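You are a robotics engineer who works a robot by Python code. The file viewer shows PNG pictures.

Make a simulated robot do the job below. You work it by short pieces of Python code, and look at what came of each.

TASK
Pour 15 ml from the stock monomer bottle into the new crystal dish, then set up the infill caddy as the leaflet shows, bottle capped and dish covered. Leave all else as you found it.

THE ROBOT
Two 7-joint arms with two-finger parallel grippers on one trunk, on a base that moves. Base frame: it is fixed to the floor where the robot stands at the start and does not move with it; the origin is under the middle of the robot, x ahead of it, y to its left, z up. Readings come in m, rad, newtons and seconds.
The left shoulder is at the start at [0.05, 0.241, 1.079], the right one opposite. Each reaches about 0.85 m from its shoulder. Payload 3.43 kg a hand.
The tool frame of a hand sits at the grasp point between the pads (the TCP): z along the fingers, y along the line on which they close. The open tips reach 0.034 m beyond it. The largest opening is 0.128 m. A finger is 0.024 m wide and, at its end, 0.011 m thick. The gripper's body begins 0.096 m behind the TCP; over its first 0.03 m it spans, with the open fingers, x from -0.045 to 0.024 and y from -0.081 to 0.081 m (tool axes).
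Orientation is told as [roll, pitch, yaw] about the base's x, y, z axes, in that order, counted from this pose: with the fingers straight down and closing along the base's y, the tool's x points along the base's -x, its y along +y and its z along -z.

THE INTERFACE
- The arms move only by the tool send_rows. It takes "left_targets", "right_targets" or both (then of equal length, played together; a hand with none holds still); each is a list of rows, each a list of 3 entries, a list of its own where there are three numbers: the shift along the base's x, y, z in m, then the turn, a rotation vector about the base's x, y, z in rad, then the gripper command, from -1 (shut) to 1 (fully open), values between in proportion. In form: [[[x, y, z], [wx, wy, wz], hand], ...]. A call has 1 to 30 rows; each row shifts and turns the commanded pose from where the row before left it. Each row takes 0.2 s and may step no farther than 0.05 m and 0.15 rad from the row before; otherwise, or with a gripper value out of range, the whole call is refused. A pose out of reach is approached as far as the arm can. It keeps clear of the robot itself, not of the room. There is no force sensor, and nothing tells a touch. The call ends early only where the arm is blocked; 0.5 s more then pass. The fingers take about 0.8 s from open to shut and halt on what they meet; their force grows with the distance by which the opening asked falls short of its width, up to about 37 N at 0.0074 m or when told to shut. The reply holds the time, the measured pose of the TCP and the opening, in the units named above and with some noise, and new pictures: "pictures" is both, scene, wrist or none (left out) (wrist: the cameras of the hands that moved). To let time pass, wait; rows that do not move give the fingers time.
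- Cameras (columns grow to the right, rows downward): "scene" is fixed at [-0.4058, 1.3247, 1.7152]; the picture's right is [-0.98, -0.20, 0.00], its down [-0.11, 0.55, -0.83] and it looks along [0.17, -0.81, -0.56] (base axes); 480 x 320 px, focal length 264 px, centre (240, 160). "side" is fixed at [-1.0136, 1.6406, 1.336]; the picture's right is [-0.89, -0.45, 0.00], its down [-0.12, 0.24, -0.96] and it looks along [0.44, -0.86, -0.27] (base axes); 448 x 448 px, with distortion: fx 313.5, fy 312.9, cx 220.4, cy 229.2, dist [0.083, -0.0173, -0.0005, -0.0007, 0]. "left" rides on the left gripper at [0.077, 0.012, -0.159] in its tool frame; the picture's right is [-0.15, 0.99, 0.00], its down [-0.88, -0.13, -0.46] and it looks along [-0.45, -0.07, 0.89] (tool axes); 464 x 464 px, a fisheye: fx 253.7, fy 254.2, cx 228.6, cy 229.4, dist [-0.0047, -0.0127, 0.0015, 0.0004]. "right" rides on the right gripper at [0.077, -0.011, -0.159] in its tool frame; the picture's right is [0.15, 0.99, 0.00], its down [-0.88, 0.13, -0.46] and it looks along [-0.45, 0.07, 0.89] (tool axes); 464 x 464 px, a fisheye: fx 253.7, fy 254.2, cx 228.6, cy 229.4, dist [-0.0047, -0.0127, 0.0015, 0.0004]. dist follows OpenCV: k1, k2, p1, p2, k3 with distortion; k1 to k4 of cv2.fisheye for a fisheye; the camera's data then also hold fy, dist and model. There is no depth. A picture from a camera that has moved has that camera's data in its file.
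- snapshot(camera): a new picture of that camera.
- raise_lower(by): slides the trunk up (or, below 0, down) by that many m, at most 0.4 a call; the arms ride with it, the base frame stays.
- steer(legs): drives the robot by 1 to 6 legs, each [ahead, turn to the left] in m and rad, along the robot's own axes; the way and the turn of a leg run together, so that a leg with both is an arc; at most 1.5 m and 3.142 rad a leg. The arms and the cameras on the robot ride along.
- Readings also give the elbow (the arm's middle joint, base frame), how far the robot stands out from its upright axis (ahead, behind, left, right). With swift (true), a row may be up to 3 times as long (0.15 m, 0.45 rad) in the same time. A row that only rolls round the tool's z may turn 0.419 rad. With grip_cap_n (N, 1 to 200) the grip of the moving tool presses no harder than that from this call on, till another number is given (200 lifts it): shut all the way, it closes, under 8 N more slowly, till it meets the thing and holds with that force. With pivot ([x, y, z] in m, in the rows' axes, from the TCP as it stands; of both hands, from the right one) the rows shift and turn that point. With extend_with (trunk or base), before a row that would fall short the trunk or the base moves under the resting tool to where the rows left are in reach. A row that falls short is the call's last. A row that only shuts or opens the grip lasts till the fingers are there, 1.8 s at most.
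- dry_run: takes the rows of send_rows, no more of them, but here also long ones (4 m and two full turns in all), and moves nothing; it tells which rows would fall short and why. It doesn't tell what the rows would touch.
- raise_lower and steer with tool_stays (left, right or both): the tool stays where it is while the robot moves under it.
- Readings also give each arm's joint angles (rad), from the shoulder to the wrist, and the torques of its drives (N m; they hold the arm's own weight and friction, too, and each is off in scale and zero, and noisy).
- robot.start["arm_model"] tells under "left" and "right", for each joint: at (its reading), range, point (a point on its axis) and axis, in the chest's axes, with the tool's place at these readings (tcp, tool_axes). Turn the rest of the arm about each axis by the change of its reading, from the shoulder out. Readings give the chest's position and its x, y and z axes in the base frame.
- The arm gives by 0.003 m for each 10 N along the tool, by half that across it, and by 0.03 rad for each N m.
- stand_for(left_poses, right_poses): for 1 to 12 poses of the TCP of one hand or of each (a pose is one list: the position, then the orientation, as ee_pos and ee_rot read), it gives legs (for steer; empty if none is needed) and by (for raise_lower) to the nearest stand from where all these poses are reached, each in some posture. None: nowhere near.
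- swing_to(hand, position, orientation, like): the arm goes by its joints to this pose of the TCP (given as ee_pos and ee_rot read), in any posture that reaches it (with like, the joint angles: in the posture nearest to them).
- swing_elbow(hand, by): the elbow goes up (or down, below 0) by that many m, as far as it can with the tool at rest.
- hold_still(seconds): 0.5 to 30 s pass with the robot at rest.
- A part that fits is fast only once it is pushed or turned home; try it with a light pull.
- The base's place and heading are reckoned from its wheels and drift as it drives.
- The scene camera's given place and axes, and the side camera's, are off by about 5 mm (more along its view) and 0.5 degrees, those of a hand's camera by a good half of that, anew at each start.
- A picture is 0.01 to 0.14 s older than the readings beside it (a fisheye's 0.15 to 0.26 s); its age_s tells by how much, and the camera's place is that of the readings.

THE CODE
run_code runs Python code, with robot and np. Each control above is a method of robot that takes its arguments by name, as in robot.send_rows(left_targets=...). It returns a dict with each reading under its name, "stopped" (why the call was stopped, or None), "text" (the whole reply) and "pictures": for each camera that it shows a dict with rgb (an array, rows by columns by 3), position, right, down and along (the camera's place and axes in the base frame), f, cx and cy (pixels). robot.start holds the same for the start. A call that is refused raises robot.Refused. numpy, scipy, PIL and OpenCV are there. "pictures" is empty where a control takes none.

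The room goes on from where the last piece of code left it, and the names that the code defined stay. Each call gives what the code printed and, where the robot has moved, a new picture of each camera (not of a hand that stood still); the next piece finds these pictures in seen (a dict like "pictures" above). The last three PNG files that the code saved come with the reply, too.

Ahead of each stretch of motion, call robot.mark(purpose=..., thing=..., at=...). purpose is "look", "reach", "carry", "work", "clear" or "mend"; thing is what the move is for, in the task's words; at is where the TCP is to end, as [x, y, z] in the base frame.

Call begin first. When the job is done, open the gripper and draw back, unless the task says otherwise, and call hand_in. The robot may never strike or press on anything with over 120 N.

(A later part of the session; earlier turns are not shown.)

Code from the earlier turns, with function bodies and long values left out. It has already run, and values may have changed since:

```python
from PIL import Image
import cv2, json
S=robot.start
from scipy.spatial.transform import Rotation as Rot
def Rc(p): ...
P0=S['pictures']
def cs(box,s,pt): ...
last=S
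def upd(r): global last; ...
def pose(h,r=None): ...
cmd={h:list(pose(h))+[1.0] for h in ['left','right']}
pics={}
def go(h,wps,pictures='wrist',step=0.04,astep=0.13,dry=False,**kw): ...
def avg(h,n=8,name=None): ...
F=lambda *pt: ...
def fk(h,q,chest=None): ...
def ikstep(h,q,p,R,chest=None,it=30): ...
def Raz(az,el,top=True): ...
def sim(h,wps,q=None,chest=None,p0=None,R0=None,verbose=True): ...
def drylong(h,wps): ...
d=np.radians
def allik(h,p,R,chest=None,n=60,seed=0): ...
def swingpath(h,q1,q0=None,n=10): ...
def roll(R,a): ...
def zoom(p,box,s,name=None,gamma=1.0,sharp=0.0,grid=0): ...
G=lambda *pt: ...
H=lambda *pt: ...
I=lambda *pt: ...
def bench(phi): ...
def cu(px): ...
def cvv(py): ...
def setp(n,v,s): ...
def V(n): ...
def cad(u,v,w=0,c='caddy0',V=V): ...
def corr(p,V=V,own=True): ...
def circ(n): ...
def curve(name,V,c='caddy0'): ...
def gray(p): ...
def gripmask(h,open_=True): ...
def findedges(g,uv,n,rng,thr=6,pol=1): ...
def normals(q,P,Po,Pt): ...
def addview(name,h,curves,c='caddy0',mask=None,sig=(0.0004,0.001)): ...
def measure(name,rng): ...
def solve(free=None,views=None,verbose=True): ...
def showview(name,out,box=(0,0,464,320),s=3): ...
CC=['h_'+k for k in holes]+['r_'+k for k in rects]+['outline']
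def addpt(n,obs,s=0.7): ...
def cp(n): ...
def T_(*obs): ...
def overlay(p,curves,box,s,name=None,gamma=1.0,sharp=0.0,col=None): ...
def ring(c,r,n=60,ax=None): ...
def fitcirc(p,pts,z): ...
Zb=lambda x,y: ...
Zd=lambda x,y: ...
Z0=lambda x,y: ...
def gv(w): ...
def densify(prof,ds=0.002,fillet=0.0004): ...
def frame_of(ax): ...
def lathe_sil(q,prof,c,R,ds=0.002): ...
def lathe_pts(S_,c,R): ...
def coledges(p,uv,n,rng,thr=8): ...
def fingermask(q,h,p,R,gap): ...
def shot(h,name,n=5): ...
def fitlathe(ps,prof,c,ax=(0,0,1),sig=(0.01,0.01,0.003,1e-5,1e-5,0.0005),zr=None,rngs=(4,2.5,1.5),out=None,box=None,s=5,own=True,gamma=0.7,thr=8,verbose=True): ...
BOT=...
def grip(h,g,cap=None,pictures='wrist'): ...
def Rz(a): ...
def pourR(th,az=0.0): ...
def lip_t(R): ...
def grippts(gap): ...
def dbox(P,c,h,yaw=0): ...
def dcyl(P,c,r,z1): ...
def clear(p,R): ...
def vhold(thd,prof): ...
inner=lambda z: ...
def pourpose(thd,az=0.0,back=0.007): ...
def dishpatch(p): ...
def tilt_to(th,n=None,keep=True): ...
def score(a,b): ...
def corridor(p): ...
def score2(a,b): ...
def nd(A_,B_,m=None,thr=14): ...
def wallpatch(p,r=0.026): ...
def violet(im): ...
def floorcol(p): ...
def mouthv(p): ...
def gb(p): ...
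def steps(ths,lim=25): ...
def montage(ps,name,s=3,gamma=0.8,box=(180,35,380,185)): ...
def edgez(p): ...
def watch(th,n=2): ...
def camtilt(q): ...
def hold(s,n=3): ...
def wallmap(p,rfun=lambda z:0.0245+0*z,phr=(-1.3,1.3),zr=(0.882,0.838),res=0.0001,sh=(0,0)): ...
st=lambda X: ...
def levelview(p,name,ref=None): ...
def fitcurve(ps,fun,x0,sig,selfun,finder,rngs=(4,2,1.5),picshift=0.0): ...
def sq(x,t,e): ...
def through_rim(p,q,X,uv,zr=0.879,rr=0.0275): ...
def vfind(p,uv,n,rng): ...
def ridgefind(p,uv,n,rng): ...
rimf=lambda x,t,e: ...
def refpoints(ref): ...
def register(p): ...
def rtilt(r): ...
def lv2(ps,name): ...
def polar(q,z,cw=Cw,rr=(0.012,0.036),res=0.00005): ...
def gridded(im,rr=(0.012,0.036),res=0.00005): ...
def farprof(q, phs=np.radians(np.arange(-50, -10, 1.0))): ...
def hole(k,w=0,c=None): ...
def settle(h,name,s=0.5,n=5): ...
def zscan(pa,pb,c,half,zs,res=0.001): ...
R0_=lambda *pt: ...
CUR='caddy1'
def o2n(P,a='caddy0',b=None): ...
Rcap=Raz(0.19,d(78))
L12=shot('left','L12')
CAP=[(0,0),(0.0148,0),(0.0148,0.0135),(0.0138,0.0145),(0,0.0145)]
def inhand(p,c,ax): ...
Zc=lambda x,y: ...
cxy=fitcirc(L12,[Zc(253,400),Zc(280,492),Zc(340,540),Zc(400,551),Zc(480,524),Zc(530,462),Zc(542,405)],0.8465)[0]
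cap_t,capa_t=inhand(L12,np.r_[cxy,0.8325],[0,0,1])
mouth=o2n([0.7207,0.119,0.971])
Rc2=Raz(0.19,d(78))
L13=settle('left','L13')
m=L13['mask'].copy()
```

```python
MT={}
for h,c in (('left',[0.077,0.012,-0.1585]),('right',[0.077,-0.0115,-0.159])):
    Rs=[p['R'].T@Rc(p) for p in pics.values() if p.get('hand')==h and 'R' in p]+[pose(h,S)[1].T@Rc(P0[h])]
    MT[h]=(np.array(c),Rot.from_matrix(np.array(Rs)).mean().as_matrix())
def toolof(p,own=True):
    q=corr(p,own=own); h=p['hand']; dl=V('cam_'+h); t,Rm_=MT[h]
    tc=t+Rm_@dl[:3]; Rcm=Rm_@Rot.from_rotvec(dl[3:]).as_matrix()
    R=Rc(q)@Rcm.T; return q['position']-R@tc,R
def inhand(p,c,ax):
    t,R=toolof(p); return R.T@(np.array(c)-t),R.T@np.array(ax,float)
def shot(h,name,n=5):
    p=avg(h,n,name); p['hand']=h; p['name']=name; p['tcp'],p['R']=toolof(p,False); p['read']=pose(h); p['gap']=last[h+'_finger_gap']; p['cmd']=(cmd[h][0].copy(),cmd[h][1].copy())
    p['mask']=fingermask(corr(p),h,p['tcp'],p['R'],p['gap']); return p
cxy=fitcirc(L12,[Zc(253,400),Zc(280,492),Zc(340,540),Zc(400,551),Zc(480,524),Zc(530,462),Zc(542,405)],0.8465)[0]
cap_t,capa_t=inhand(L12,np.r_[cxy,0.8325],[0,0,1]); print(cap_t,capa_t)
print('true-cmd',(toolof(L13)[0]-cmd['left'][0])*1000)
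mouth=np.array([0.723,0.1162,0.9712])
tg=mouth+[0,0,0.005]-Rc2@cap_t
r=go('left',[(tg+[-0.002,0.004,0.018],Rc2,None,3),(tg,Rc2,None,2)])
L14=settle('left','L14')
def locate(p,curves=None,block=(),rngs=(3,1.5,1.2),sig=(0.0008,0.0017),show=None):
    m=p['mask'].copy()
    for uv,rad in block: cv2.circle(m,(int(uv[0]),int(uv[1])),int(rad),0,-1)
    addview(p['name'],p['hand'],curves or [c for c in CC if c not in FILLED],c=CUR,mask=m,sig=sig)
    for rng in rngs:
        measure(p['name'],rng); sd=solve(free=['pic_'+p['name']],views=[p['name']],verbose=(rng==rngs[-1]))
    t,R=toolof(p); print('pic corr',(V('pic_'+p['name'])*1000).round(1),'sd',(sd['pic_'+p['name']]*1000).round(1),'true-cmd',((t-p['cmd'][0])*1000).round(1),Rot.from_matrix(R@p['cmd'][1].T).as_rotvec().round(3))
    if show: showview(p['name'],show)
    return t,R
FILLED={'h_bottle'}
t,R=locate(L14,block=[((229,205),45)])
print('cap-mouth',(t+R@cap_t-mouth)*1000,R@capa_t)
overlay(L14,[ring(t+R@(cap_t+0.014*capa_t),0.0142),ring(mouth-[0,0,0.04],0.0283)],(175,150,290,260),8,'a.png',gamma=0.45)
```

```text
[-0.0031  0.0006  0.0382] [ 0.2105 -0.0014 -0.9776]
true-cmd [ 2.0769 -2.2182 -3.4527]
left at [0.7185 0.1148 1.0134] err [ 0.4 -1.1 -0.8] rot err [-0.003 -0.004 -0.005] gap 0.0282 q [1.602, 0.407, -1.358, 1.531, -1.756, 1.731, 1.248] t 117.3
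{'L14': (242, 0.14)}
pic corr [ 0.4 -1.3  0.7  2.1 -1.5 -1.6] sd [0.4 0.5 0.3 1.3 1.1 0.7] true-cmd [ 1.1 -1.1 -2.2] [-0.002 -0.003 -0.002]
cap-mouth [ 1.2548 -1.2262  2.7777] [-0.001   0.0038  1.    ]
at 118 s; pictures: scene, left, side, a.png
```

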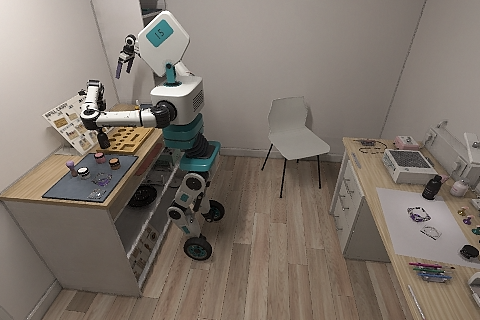

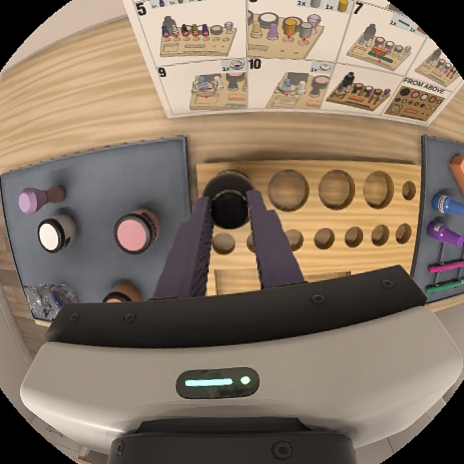

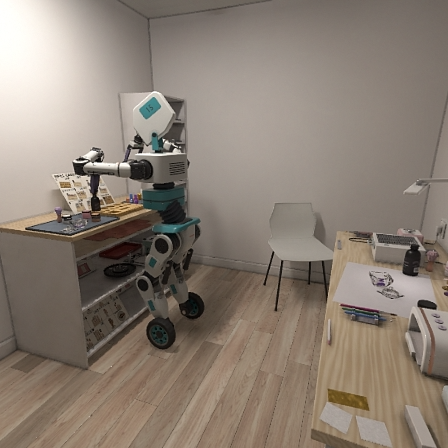

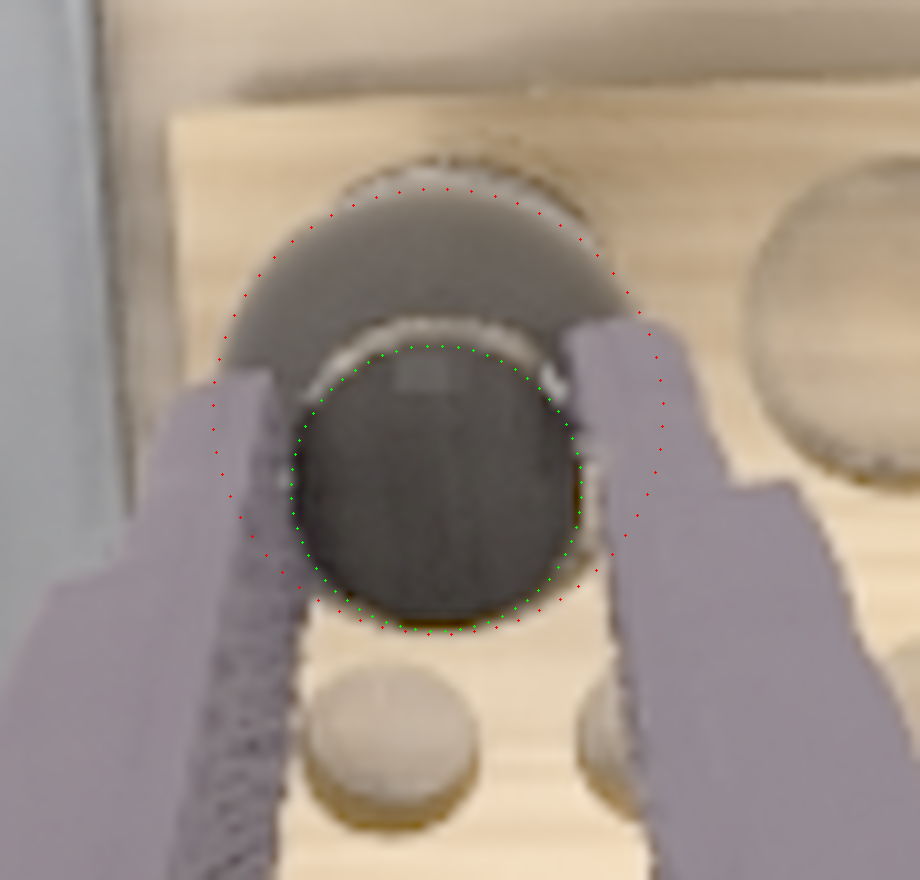

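```python
def rel(h,dv,n=None,g=None,**kw): return go(h,[(cmd[h][0]+np.array(dv,float),None,g) if n is None else (cmd[h][0]+np.array(dv,float),None,g,n)],**kw)
robot.mark(purpose='work',thing='put the cap on the bottle',at=(cmd['left'][0]+[-0.0012,0.0012,-0.016]).tolist())
p0_=cmd['left'][0]
r=go('left',[(p0_+[-0.0013,0.0013,-0.001],None,None,2),(p0_+[-0.0013,0.0013,-0.017],None,None,5)]); print(r['left_joint torques'])
L15=settle('left','L15'); t,R=locate(L15,block=[((229,205),45)]); print('cap-mouth',(t+R@cap_t-mouth)*1000,R@capa_t,last['left_joint torques'])
overlay(L15,[ring(t+R@(cap_t+0.014*capa_t),0.0142),ring(mouth-[0,0,0.04],0.0283)],(175,150,290,260),6,'a.png',gamma=0.45)
```

```text
left at [0.7185 0.1155 1.0033] err [ 1.7 -1.7  6.1] rot err [-0.002 -0.004 -0.004] gap 0.0284 q [1.583, 0.415, -1.367, 1.543, -1.77, 1.716, 1.251] t 119.4
[10.2, -0.15, 3.59, -0.01, 0.02, -0.24, 0.06]
{'L15': (241, 0.15)}
pic corr [ 0.3 -0.4  0.3  0.8 -1.8 -2.5] sd [0.4 0.4 0.3 1.3 1.1 0.7] true-cmd [ 1.9 -1.2  4.9] [ 0.    -0.003 -0.003]
cap-mouth [ 0.7503  0.1155 -7.0422] [-0.0006  0.0016  1.    ] [10.44, -0.1, 3.65, 0.05, 0.0, -0.22, 0.08]
at 120 s; pictures: scene, left, side, a.png
```

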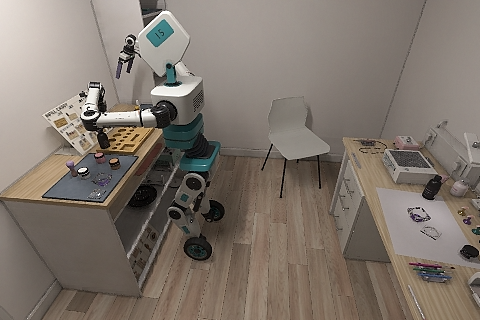

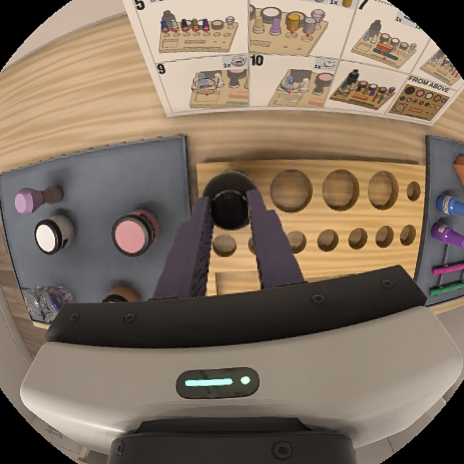

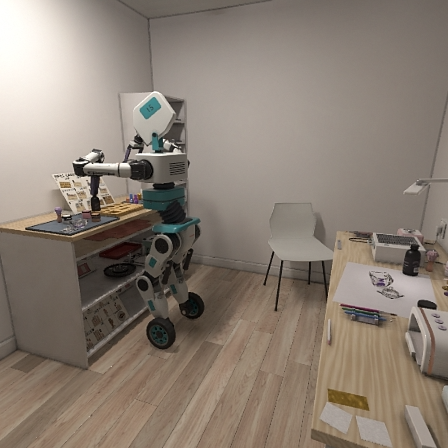

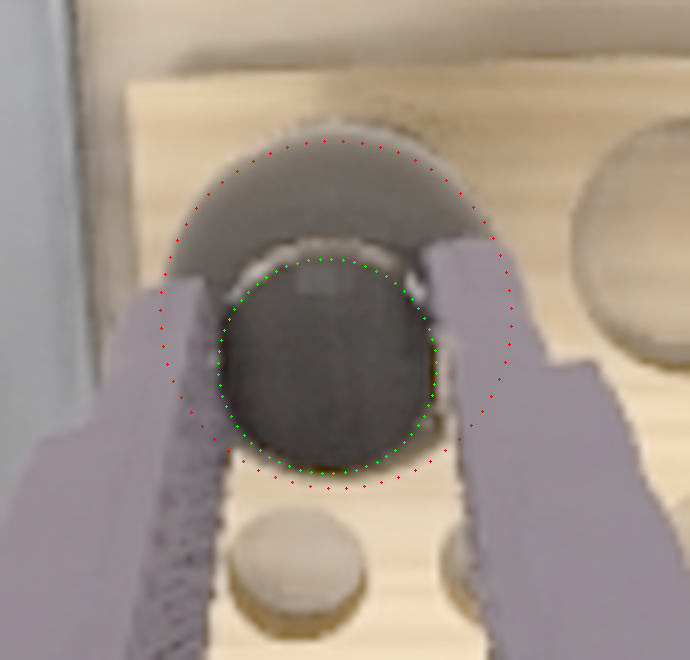

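```python
r=rel('left',[-0.002,0.001,-0.012],3); print(r['left_joint torques'])
L16=shot('left','L16'); t,R=locate(L16,block=[((229,205),45)]); print('cap-mouth',(t+R@cap_t-mouth)*1000,R@capa_t)
overlay(L16,[ring(t+R@(cap_t+0.014*capa_t),0.0142),ring(mouth-[0,0,0.04],0.0283)],(175,150,290,260),6,'a.png',gamma=0.45)
```

```text
left at [0.7168 0.1158 1.0027] err [ 2.  -2.4 17.5] rot err [-0.005 -0.03  -0.001] gap 0.0288 q [1.576, 0.429, -1.367, 1.574, -1.791, 1.702, 1.271] t 120.6
[-2.08, -0.39, -4.14, 0.63, 2.03, 0.42, 0.08]
{'L16': (240, 0.16)}
pic corr [ 0.2 -0.5  0.9 -0.2 -3.2 -1.2] sd [0.4 0.4 0.3 1.3 1.1 0.7] true-cmd [ 1.6 -2.1 16.7] [-0.002 -0.03   0.   ]
cap-mouth [-0.6134  0.1458 -7.1177] [-0.0276  0.0041  0.9996]
at 121 s; pictures: scene, side, a.png
```

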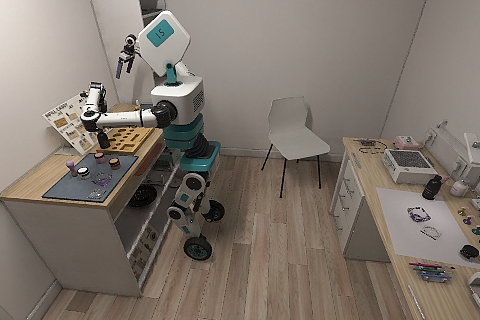

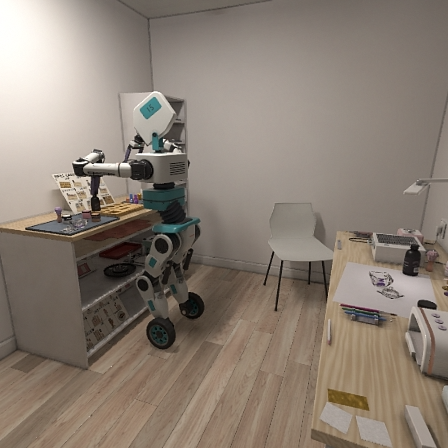

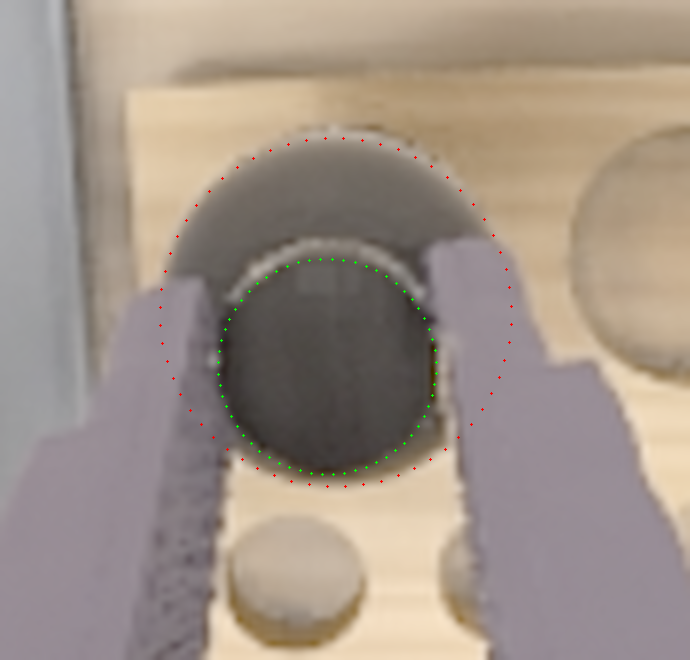

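```python
r=rel('left',[0.003,-0.0015,0.015],2)
Rh=Raz(0.85,d(35),False); ph_=np.array([0.7235,0.116,0.90])
W=[((0.72,-0.17,1.06),Raz(0.45,d(50),False),gv(0.11)),((0.665,0.02,0.975),Raz(0.8,d(37),False),gv(0.09)),(ph_-0.075*Rh[:,2],Rh,gv(0.088))]
sim('right',W+[(ph_,Rh)]); print(go('right',W+[(ph_,Rh,None)],dry=True))
```

```text
left at [0.719  0.1153 1.0026] err [ 1.2 -1.4  2.4] rot err [-0.004 -0.009 -0.004] gap 0.0288 q [1.583, 0.417, -1.365, 1.546, -1.773, 1.712, 1.253] t 121.4
[ 0.72 -0.17  1.06] [ 1.77  1.03 -1.54  2.06  1.33 -1.14  0.69] err 0.0 elbow [ 0.43 -0.49  1.2 ]
[0.665 0.02  0.975] [ 1.45  0.69 -1.6   2.18  0.69 -0.9   1.  ] err 0.0 elbow [ 0.5  -0.41  1.13]
[0.683  0.0698 0.943 ] [ 1.35  0.54 -1.62  2.01  0.58 -0.82  0.99] err 0.0 elbow [ 0.52 -0.37  1.1 ]
[0.7235 0.116  0.9   ] [ 1.28  0.36 -1.63  1.72  0.54 -0.72  0.94] err 0.0 elbow [ 0.53 -0.32  1.08]
every row is in reach
at 121 s; pictures: scene, side
```

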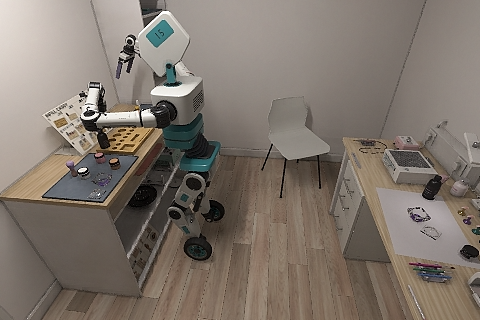

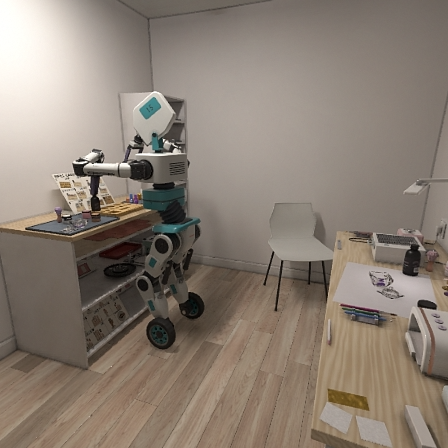

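```python
robot.mark(purpose='reach',thing='stock monomer bottle, to hold it while the cap is screwed on',at=ph_.tolist())
r=go('right',W,step=0.04,astep=0.11)
R4=settle('right','R4')
zoom(R4['rgb'][::-1,::-1] if False else {'rgb':R4['rgb'][::-1,::-1],'f32':R4['f32'][::-1,::-1]},(120,150,360,400),4,'a.png',gamma=0.55)
```

```text
right at [0.6827 0.0692 0.9418] err [-0.3 -0.6 -1.2] rot err [ 0.    -0.003 -0.002] gap 0.0882 q [1.367, 0.545, -1.644, 2.011, 0.559, -0.805, 1.016] t 125.1
at 126 s; pictures: scene, right, side, a.png
```

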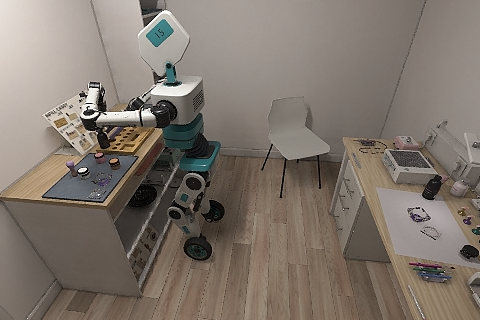

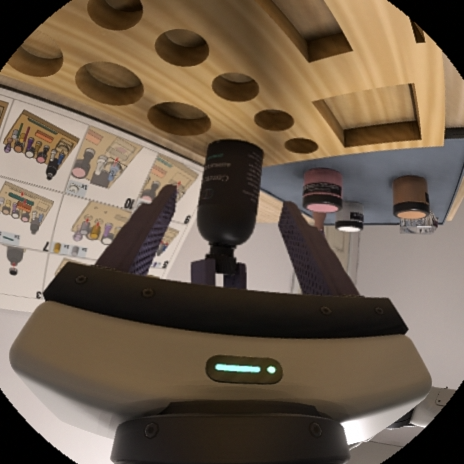

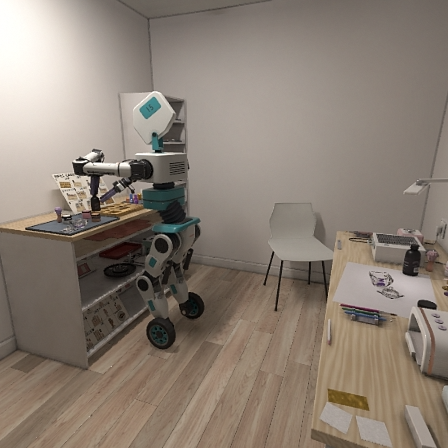

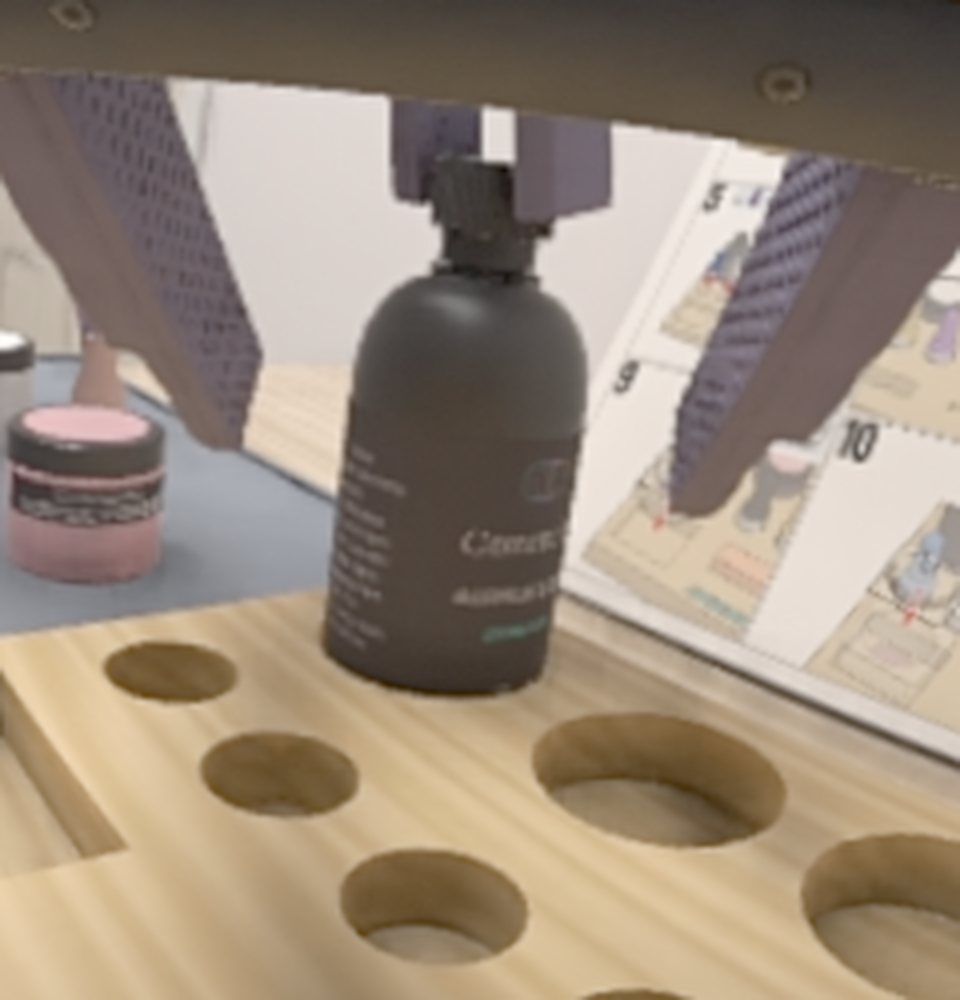

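```python
t,R=locate(R4,block=[((230,190),45)]); sd=solve(verbose=False); print(V('caddy1'),V('cam_right')*1000,V('cam_left')*1000)
cb,ab,dr=fitlathe([R4],BOT,[0.7235,0.116,0.836],sig=(0.002,0.002,0.001,0.005,0.005,0.0003),zr=[(0.03,0.115)])
t,R=toolof(R4); off=t-cmd['right'][0]; print(off*1000)
tg=cb+ab*0.064
r=go('right',[(tg-0.5*off,Rh,gv(0.075))],step=0.025)
r=grip('right',-1,35)
R5=shot('right','R5')
print(last['left_ee_pos'],last['left_joint torques'],last['right_joint torques'])
```

```text
{'R4': (243, 0.24)}
pic corr [-3.3  0.2  0.8  1.5  0.6  0.2] sd [0.2 0.2 0.1 0.9 0.7 0.5] true-cmd [ 3.  -3.5 -1. ] [ 0.001 -0.002 -0.001]
[ 0.6554 -0.0182  0.858   0.0956] [ 0.8606  0.7584 -3.5053 -5.8664  1.9992 -0.9383] [-0.371   0.8715  0.778   1.2445  0.8488  2.4834]
lathe c [0.7221 0.114  0.8352] ax [ 0.007 -0.003  1.   ] dr 0.18 sd mm [1.  1.2 0.2 4.  3.4 0.2] n 93 med px 0.23
[ 1.1792 -2.9611 -1.1091]
right at [0.7216 0.1114 0.9018] err [-0.3 -3.9  2. ] rot err [-0.    -0.004 -0.003] gap 0.075 q [1.323, 0.372, -1.682, 1.742, 0.527, -0.702, 1.005] t 126.7
right grip 0.0558 None [0.7215, 0.1111, 0.9011] t 127.8
[0.7187, 0.1148, 1.0024] [11.94, 0.1, 4.26, 0.03, 0.06, 0.37, 0.0] [15.81, 1.61, 7.64, 0.89, -0.86, 0.14, 0.02]
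at 128 s; pictures: scene, right, side
```

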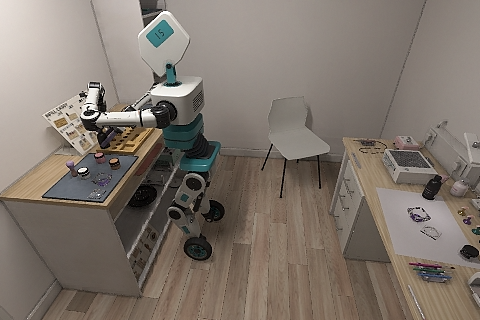

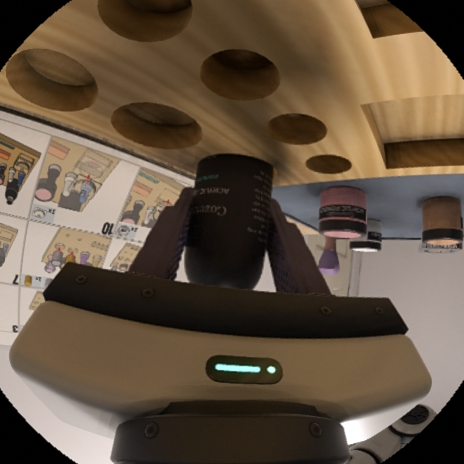

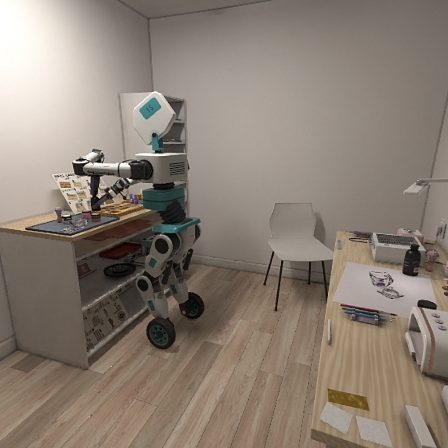

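```python
def screw(ang,dz,piv_t,step=0.14,dry=False):
    p0,R0,_=cmd['left']; c=p0+R0@piv_t; n=int(np.ceil(abs(ang)/step)); W=[]
    for i in range(1,n+1):
        R=Rz(ang*i/n)@R0; W.append((c+[0,0,dz*i/n]-R@piv_t,R,None,1))
    return go('left',W,dry=dry)
def capstate(name):
    p=shot('left',name,4); t,R=toolof(p,False); print('cam-based cap-mouth',((t+R@cap_t-mouth)*1000).round(1),'read',((pose('left')[0]+pose('left')[1]@cap_t-mouth)*1000).round(1),'tq',last['left_joint torques'],last['right_joint torques']); return p
print(screw(-3.6,-0.003,cap_t,dry=True))
robot.mark(purpose='work',thing='screw the cap onto the bottle',at=cmd['left'][0].tolist())
r=screw(-1.7,-0.0025,cap_t)
p=capstate('L17'); q=shot('right','R6',3)
Image.fromarray(np.hstack([zoom(R5,(170,140,290,290),3,gamma=0.5),zoom(q,(170,140,290,290),3,gamma=0.5),zoom(p,(170,140,290,290),3,gamma=0.5)])).save('a.png')
```

```text
every row is in reach
left at [0.7228 0.1214 1.0024] err [-0.2 -0.5  4.7] rot err [-0.008  0.005  0.007] gap 0.0285 q [1.546, 0.466, -1.3, 1.344, -1.515, 1.651, -0.644] t 130.9
cam-based cap-mouth [ 1.3  0.4 -8.6] read [-0.7 -0.  -6.7] tq [12.26, -1.73, 3.82, 1.21, -0.07, -0.06, -0.12] [15.65, 2.1, 8.45, 0.82, -1.13, 0.19, 0.06]
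at 131 s; pictures: scene, left, side, a.png
```

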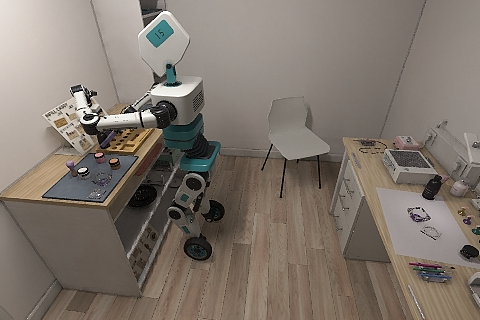

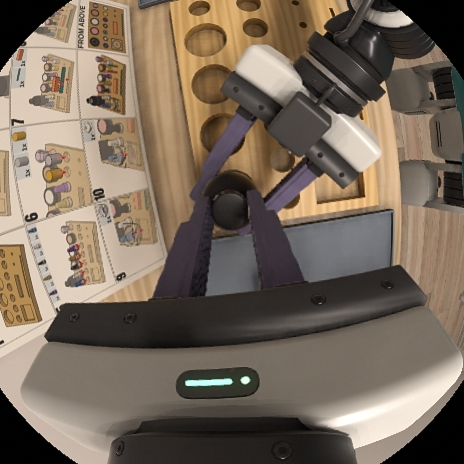

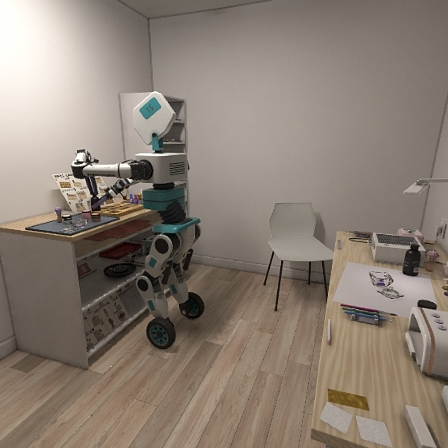

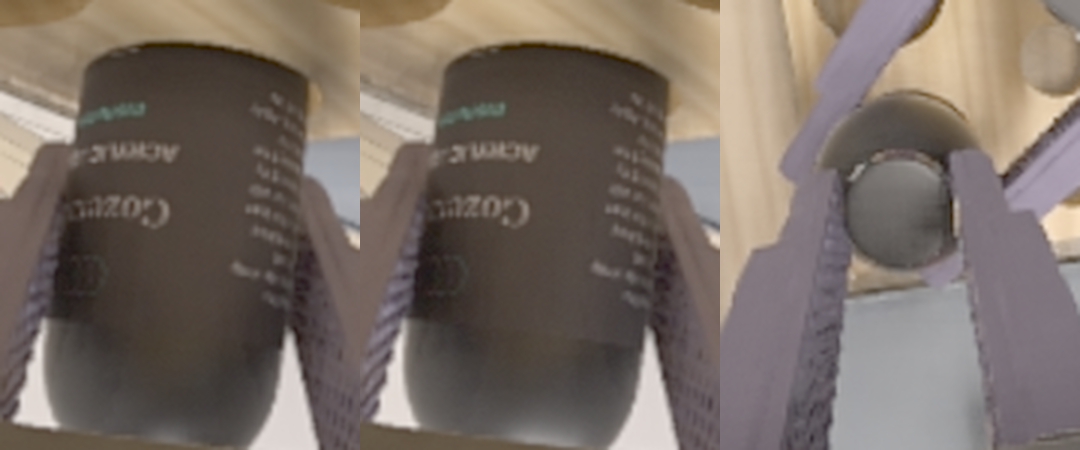

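```python
print(screw(-2.1,-0.0015,cap_t,dry=True))
r=screw(-2.1,-0.0015,cap_t)
upd(robot.hold_still(seconds=0.5))
p=capstate('L18')
t,R=locate(p,block=[((229,205),45)],rngs=(3,2,1.2),show='a.png'); print('cap-mouth',(t+R@cap_t-mouth)*1000,R@capa_t)
```

```text
every row is in reach
left at [0.729  0.1132 0.9994] err [ 2.2 -1.1  3.2] rot err [ 0.003 -0.003  0.006] gap 0.0285 q [1.662, 0.133, -1.513, 0.892, -1.491, 1.885, -2.859] t 134.4
cam-based cap-mouth [ 1.6 -2.1 -9.3] read [ 1.8 -0.3 -9.8] tq [11.07, -0.83, 2.81, 0.6, 0.67, 0.11, 0.01] [15.78, 1.91, 7.91, 0.48, -1.03, 0.06, 0.05]
{'L18': (183, 0.19)}
pic corr [ 0.3 -0.1 -1.   1.2  0.1 -1.2] sd [0.4 0.4 0.3 1.1 1.1 0.8] true-cmd [ 1.6 -2.4  4.6] [ 0.006 -0.001  0.005]
cap-mouth [ 1.3652 -1.4261 -8.3642] [-0.0043 -0.0064  1.    ]
at 135 s; pictures: scene, left, side, a.png
```

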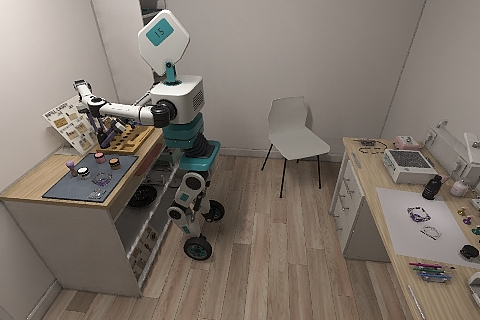

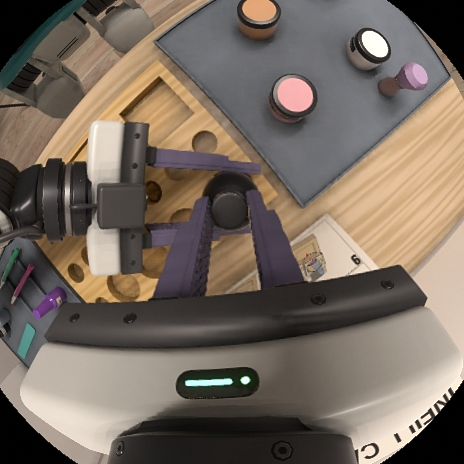

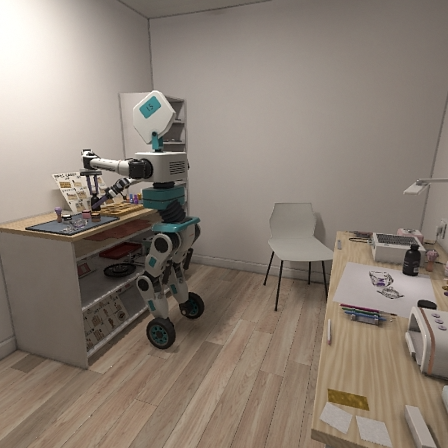

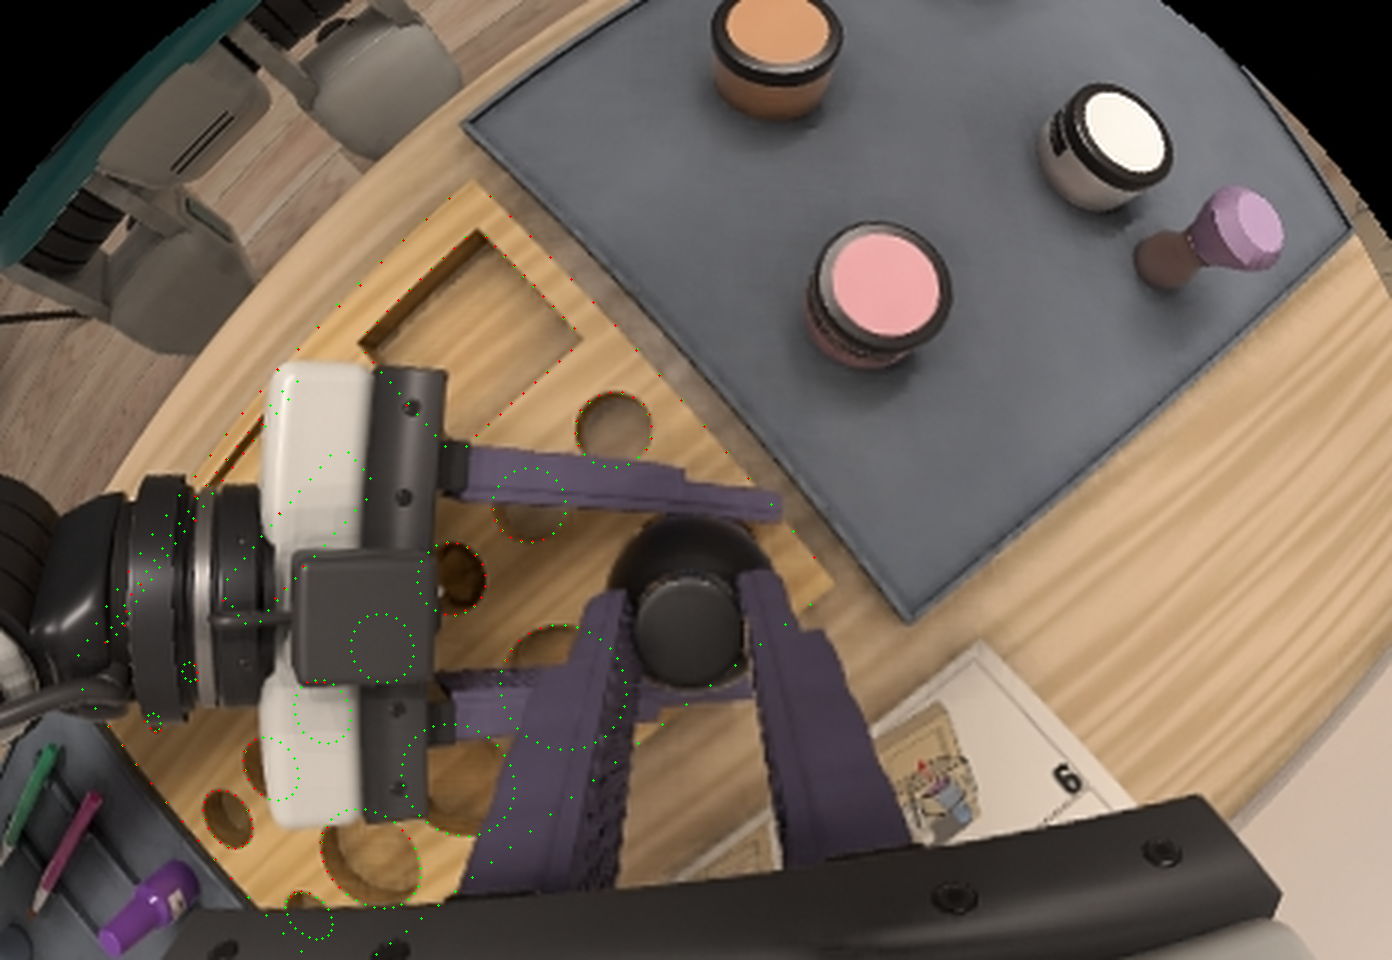

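```python
def rolls(h,ang,step=0.40,dry=False,pictures='wrist'):
    p0,R0,g=cmd[h]; n=int(np.ceil(abs(ang)/step)); z=-R0[:,2]
    rows=[[[0,0,0],(z*ang/n).tolist(),g] for _ in range(n)]
    if dry: return robot.dry_run(**{h+'_targets':rows})['text']
    r=upd(robot.send_rows(**{h+'_targets':rows},pictures=pictures))
    if r['stopped']: print('STOPPED',r['text']); cmd[h]=list(pose(h))+[g]; return r
    cmd[h][1]=Rot.from_rotvec(z*ang).as_matrix()@R0
    pm,Rm=pose(h); print(h,pm,'err',((pm-p0)*1000).round(1),'rot err',Rot.from_matrix(Rm@cmd[h][1].T).as_rotvec().round(3),'gap',r[h+'_finger_gap'],'q',r[h+'_joint angles'],'tq',r[h+'_joint torques'],'t',r['t'])
    return r
az_now=0.19-3.8
capax=np.array([0.7236,0.1155])
pv=np.r_[capax,1.0005]
r=go('left',[(cmd['left'][0]+[0,0,0.003],None,gv(0.047),2),(pv+[-0.001,0.0015,0],Raz(az_now+0.25,d(90)),None,3)])
q7=last['left_joint angles'][6]; back=2.85-q7
print(rolls('left',back,dry=True))
r=rolls('left',back)
L19=settle('left','L19'); t,R=locate(L19,block=[((229,205),45)]); print(t,R[:,2])
overlay(L19,[ring(np.r_[capax,0.9770],0.0142)],(175,150,290,260),6,'a.png',gamma=0.45)
```

```text
left at [0.7229 0.116  0.9994] err [ 0.3 -1.  -1.1] rot err [ 0.001  0.002 -0.003] gap 0.0463 q [1.649, 0.344, -1.473, 1.279, -1.536, 1.712, -2.449] t 136.4
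every row is in reach
left [0.7236 0.1164 1.0003] err [ 1.  -0.6 -0.2] rot err [-0.     0.003  0.005] gap 0.0463 q [1.681, 0.342, -1.536, 1.274, -1.492, 1.672, 2.85] tq [16.76, 0.24, 6.73, 0.29, 0.08, 0.17, 0.0] t 139.7
{'L19': (133, 0.25)}
pic corr [ 0.1  0.4 -0.6  0.4  0.4 -1.7] sd [0.4 0.4 0.3 1.2 1.2 0.9] true-cmd [ 0.3 -1.8 -0.6] [ 0.001  0.004 -0.001]
[0.7229 0.1152 0.9999] [-0.0041  0.0006 -1.    ]
at 140 s; pictures: scene, left, side, a.png
```

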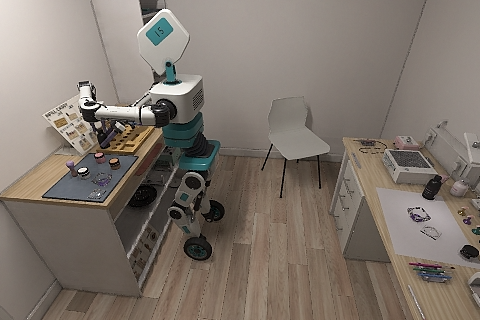

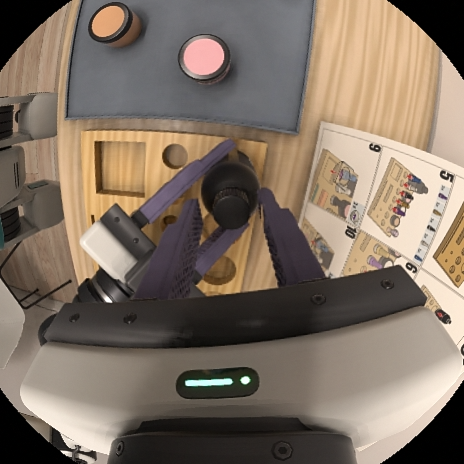

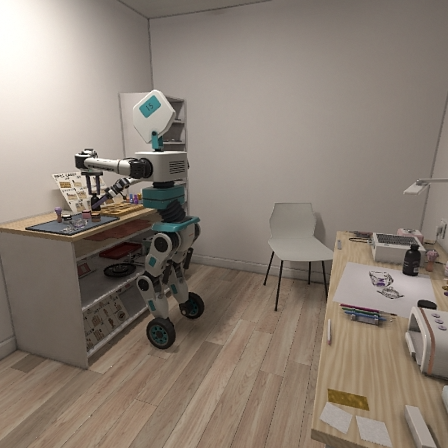

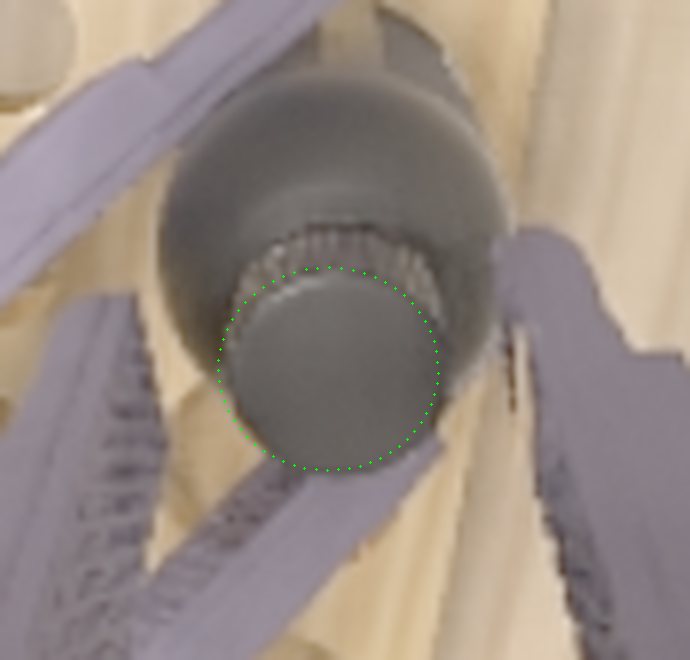

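```python
r=rel('left',[0.0017,-0.0002,0],1,g=gv(0.036))
r=grip('left',-1,30)
r=rel('left',[0,0,-0.004],1)
for k in range(4):
    r=rolls('left',-1.4,step=0.35)
    if r['stopped'] or abs(r['left_joint torques'][6])>0.3: break
upd(robot.hold_still(seconds=0.5))
L20=shot('left','L20'); t,R=locate(L20,block=[((229,205),45)]); print(t,last['left_joint torques'],last['right_joint torques'])
q=shot('right','R7',3)
Image.fromarray(np.hstack([zoom(q,(170,140,290,290),4,gamma=0.5),zoom(L20,(170,140,290,290),4,gamma=0.5)])).save('a.png')
```

```text
left at [0.7259 0.1142 0.999 ] err [ 1.6 -2.6 -1.5] rot err [ 0.001  0.001 -0.   ] gap 0.0363 q [1.679, 0.337, -1.536, 1.262, -1.494, 1.67, 2.841] t 140.9
left grip 0.0285 None [0.7257, 0.1142, 0.999] t 141.7
left at [0.7254 0.1146 0.9989] err [ 1.1 -2.2  2.4] rot err [-0.002  0.    -0.001] gap 0.0285 q [1.677, 0.342, -1.536, 1.269, -1.494, 1.667, 2.843] t 142.2
left [0.7238 0.1159 0.9974] err [-0.5 -0.9  0.9] rot err [-0.     0.004  0.01 ] gap 0.0285 q [1.66, 0.34, -1.508, 1.267, -1.515, 1.686, 1.454] tq [12.75, 0.42, 4.86, -0.1, -0.32, -0.33, -0.01] t 143.3
left [0.7244 0.1156 0.9977] err [ 0.1 -1.2  1.2] rot err [0.    0.004 0.004] gap 0.0285 q [1.646, 0.339, -1.487, 1.265, -1.532, 1.698, 0.047] tq [13.88, -0.03, 5.82, 0.03, -0.17, -0.73, -0.04] t 144.6
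left [0.7247 0.1158 0.9968] err [ 0.4 -1.   0.3] rot err [-0.002 -0.002  0.018] gap 0.0284 q [1.635, 0.34, -1.471, 1.272, -1.548, 1.702, -1.335] tq [14.47, -0.87, 5.6, 0.63, 0.16, 0.06, -0.47] t 145.7
{'L20': (218, 0.15)}
pic corr [ 0.2 -0.3 -1.2  2.7 -1.4 -0.4] sd [0.4 0.3 0.3 1.3 1.  0.7] true-cmd [ 1.2 -1.9  0. ] [-0.003  0.     0.018]
[0.7255 0.1149 0.9965] [14.5, -0.86, 5.67, 0.74, 0.21, 0.04, -0.48] [16.4, 2.49, 7.81, 0.78, -1.18, 0.1, -0.3]
at 146 s; pictures: scene, left, side, a.png
```

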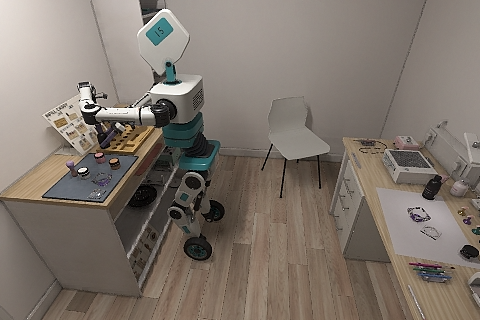

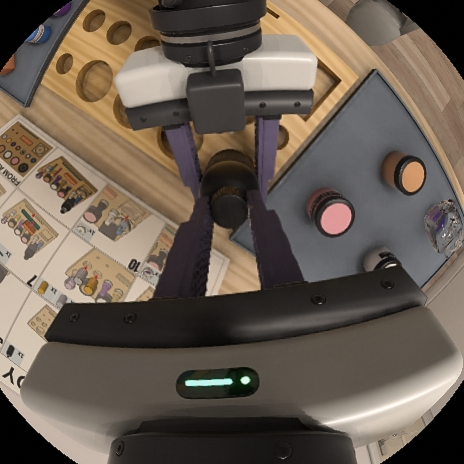

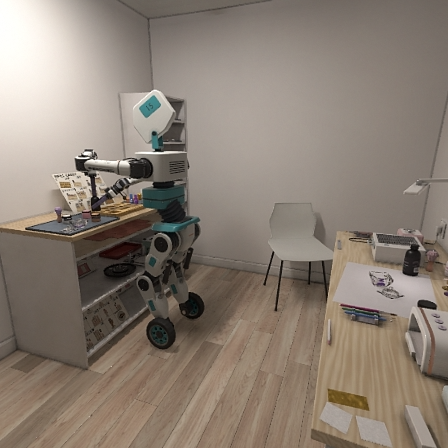

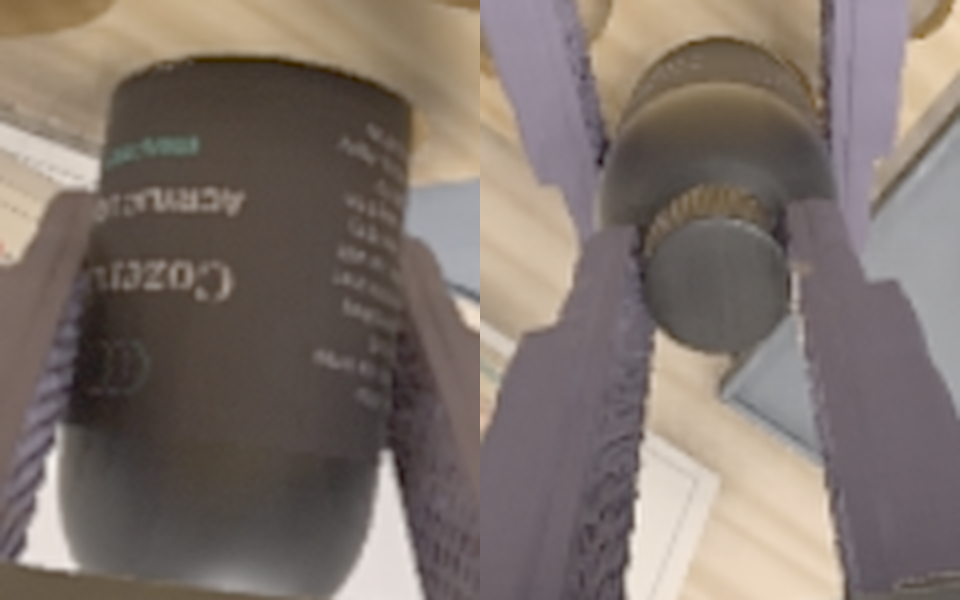

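```python
r=rolls('left',-0.3,step=0.15); print(last['right_joint torques'])
q=shot('right','R8',3); p=shot('left','L21',5)
Image.fromarray(np.hstack([zoom(L20,(205,180,255,235),10,gamma=0.45),zoom(p,(205,180,255,235),10,gamma=0.45)])).save('a.png')
```

```text
left [0.7245 0.1156 0.9973] err [ 0.2 -1.2  0.8] rot err [ 0.003 -0.001  0.016] gap 0.0291 q [1.634, 0.335, -1.471, 1.269, -1.552, 1.707, -1.635] tq [14.61, 0.03, 6.11, 0.8, 0.39, 0.15, -0.48] t 147.1
[16.63, 2.13, 7.53, 0.39, -1.11, -0.11, -0.27]
at 147 s; pictures: scene, left, side, a.png
```

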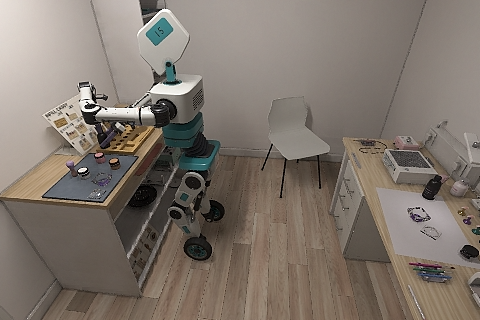

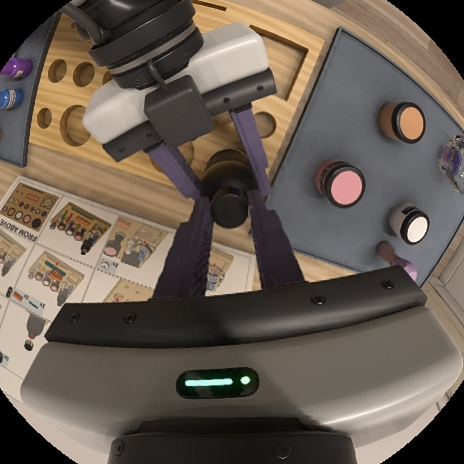

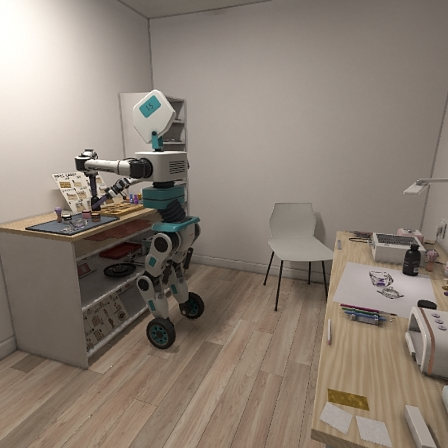

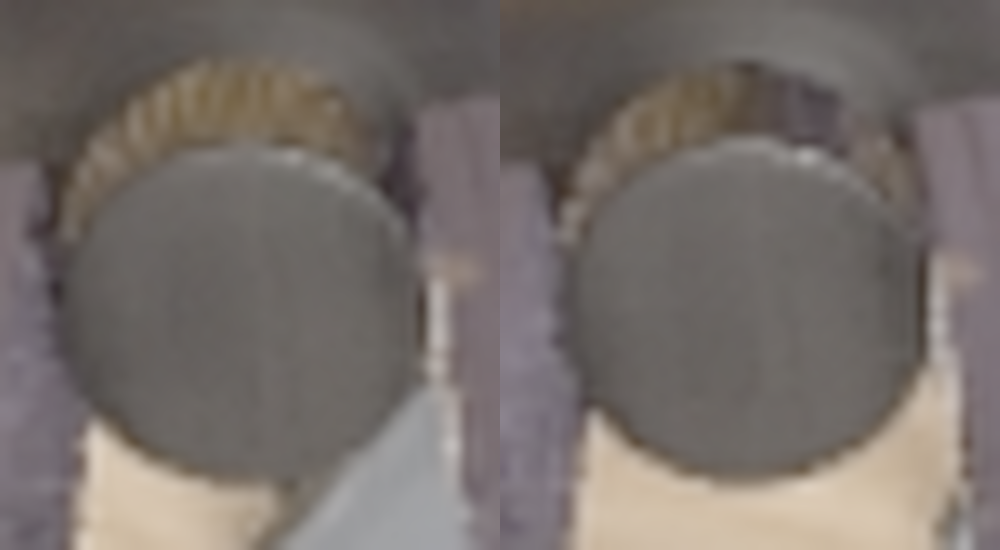

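```python
r=grip('left',-1,200)
r=rolls('left',-0.3,step=0.15); print(last['right_joint torques'])
r=rolls('left',-0.3,step=0.15); print(last['right_joint torques'])
```

```text
left grip 0.0285 None [0.7245, 0.1159, 0.9972] t 147.7
left [0.7268 0.1161 0.9964] err [ 2.5 -0.7 -0.1] rot err [-0.003  0.003  0.019] gap 0.0283 q [1.63, 0.335, -1.466, 1.26, -1.55, 1.709, -1.939] tq [14.6, -0.67, 5.63, 1.07, 0.16, 0.35, -0.74] t 148.5
[16.56, 2.57, 7.53, 0.69, -1.11, 0.26, -0.37]
left [0.7262 0.1157 0.9955] err [ 1.9 -1.1 -1. ] rot err [0.001 0.002 0.019] gap 0.0285 q [1.63, 0.337, -1.464, 1.269, -1.553, 1.707, -2.238] tq [14.52, -0.75, 5.59, 0.24, 0.15, 0.39, -0.67] t 149.2
[16.43, 1.97, 7.61, 0.49, -1.11, 0.11, -0.34]
at 149 s; pictures: scene, left, side
```

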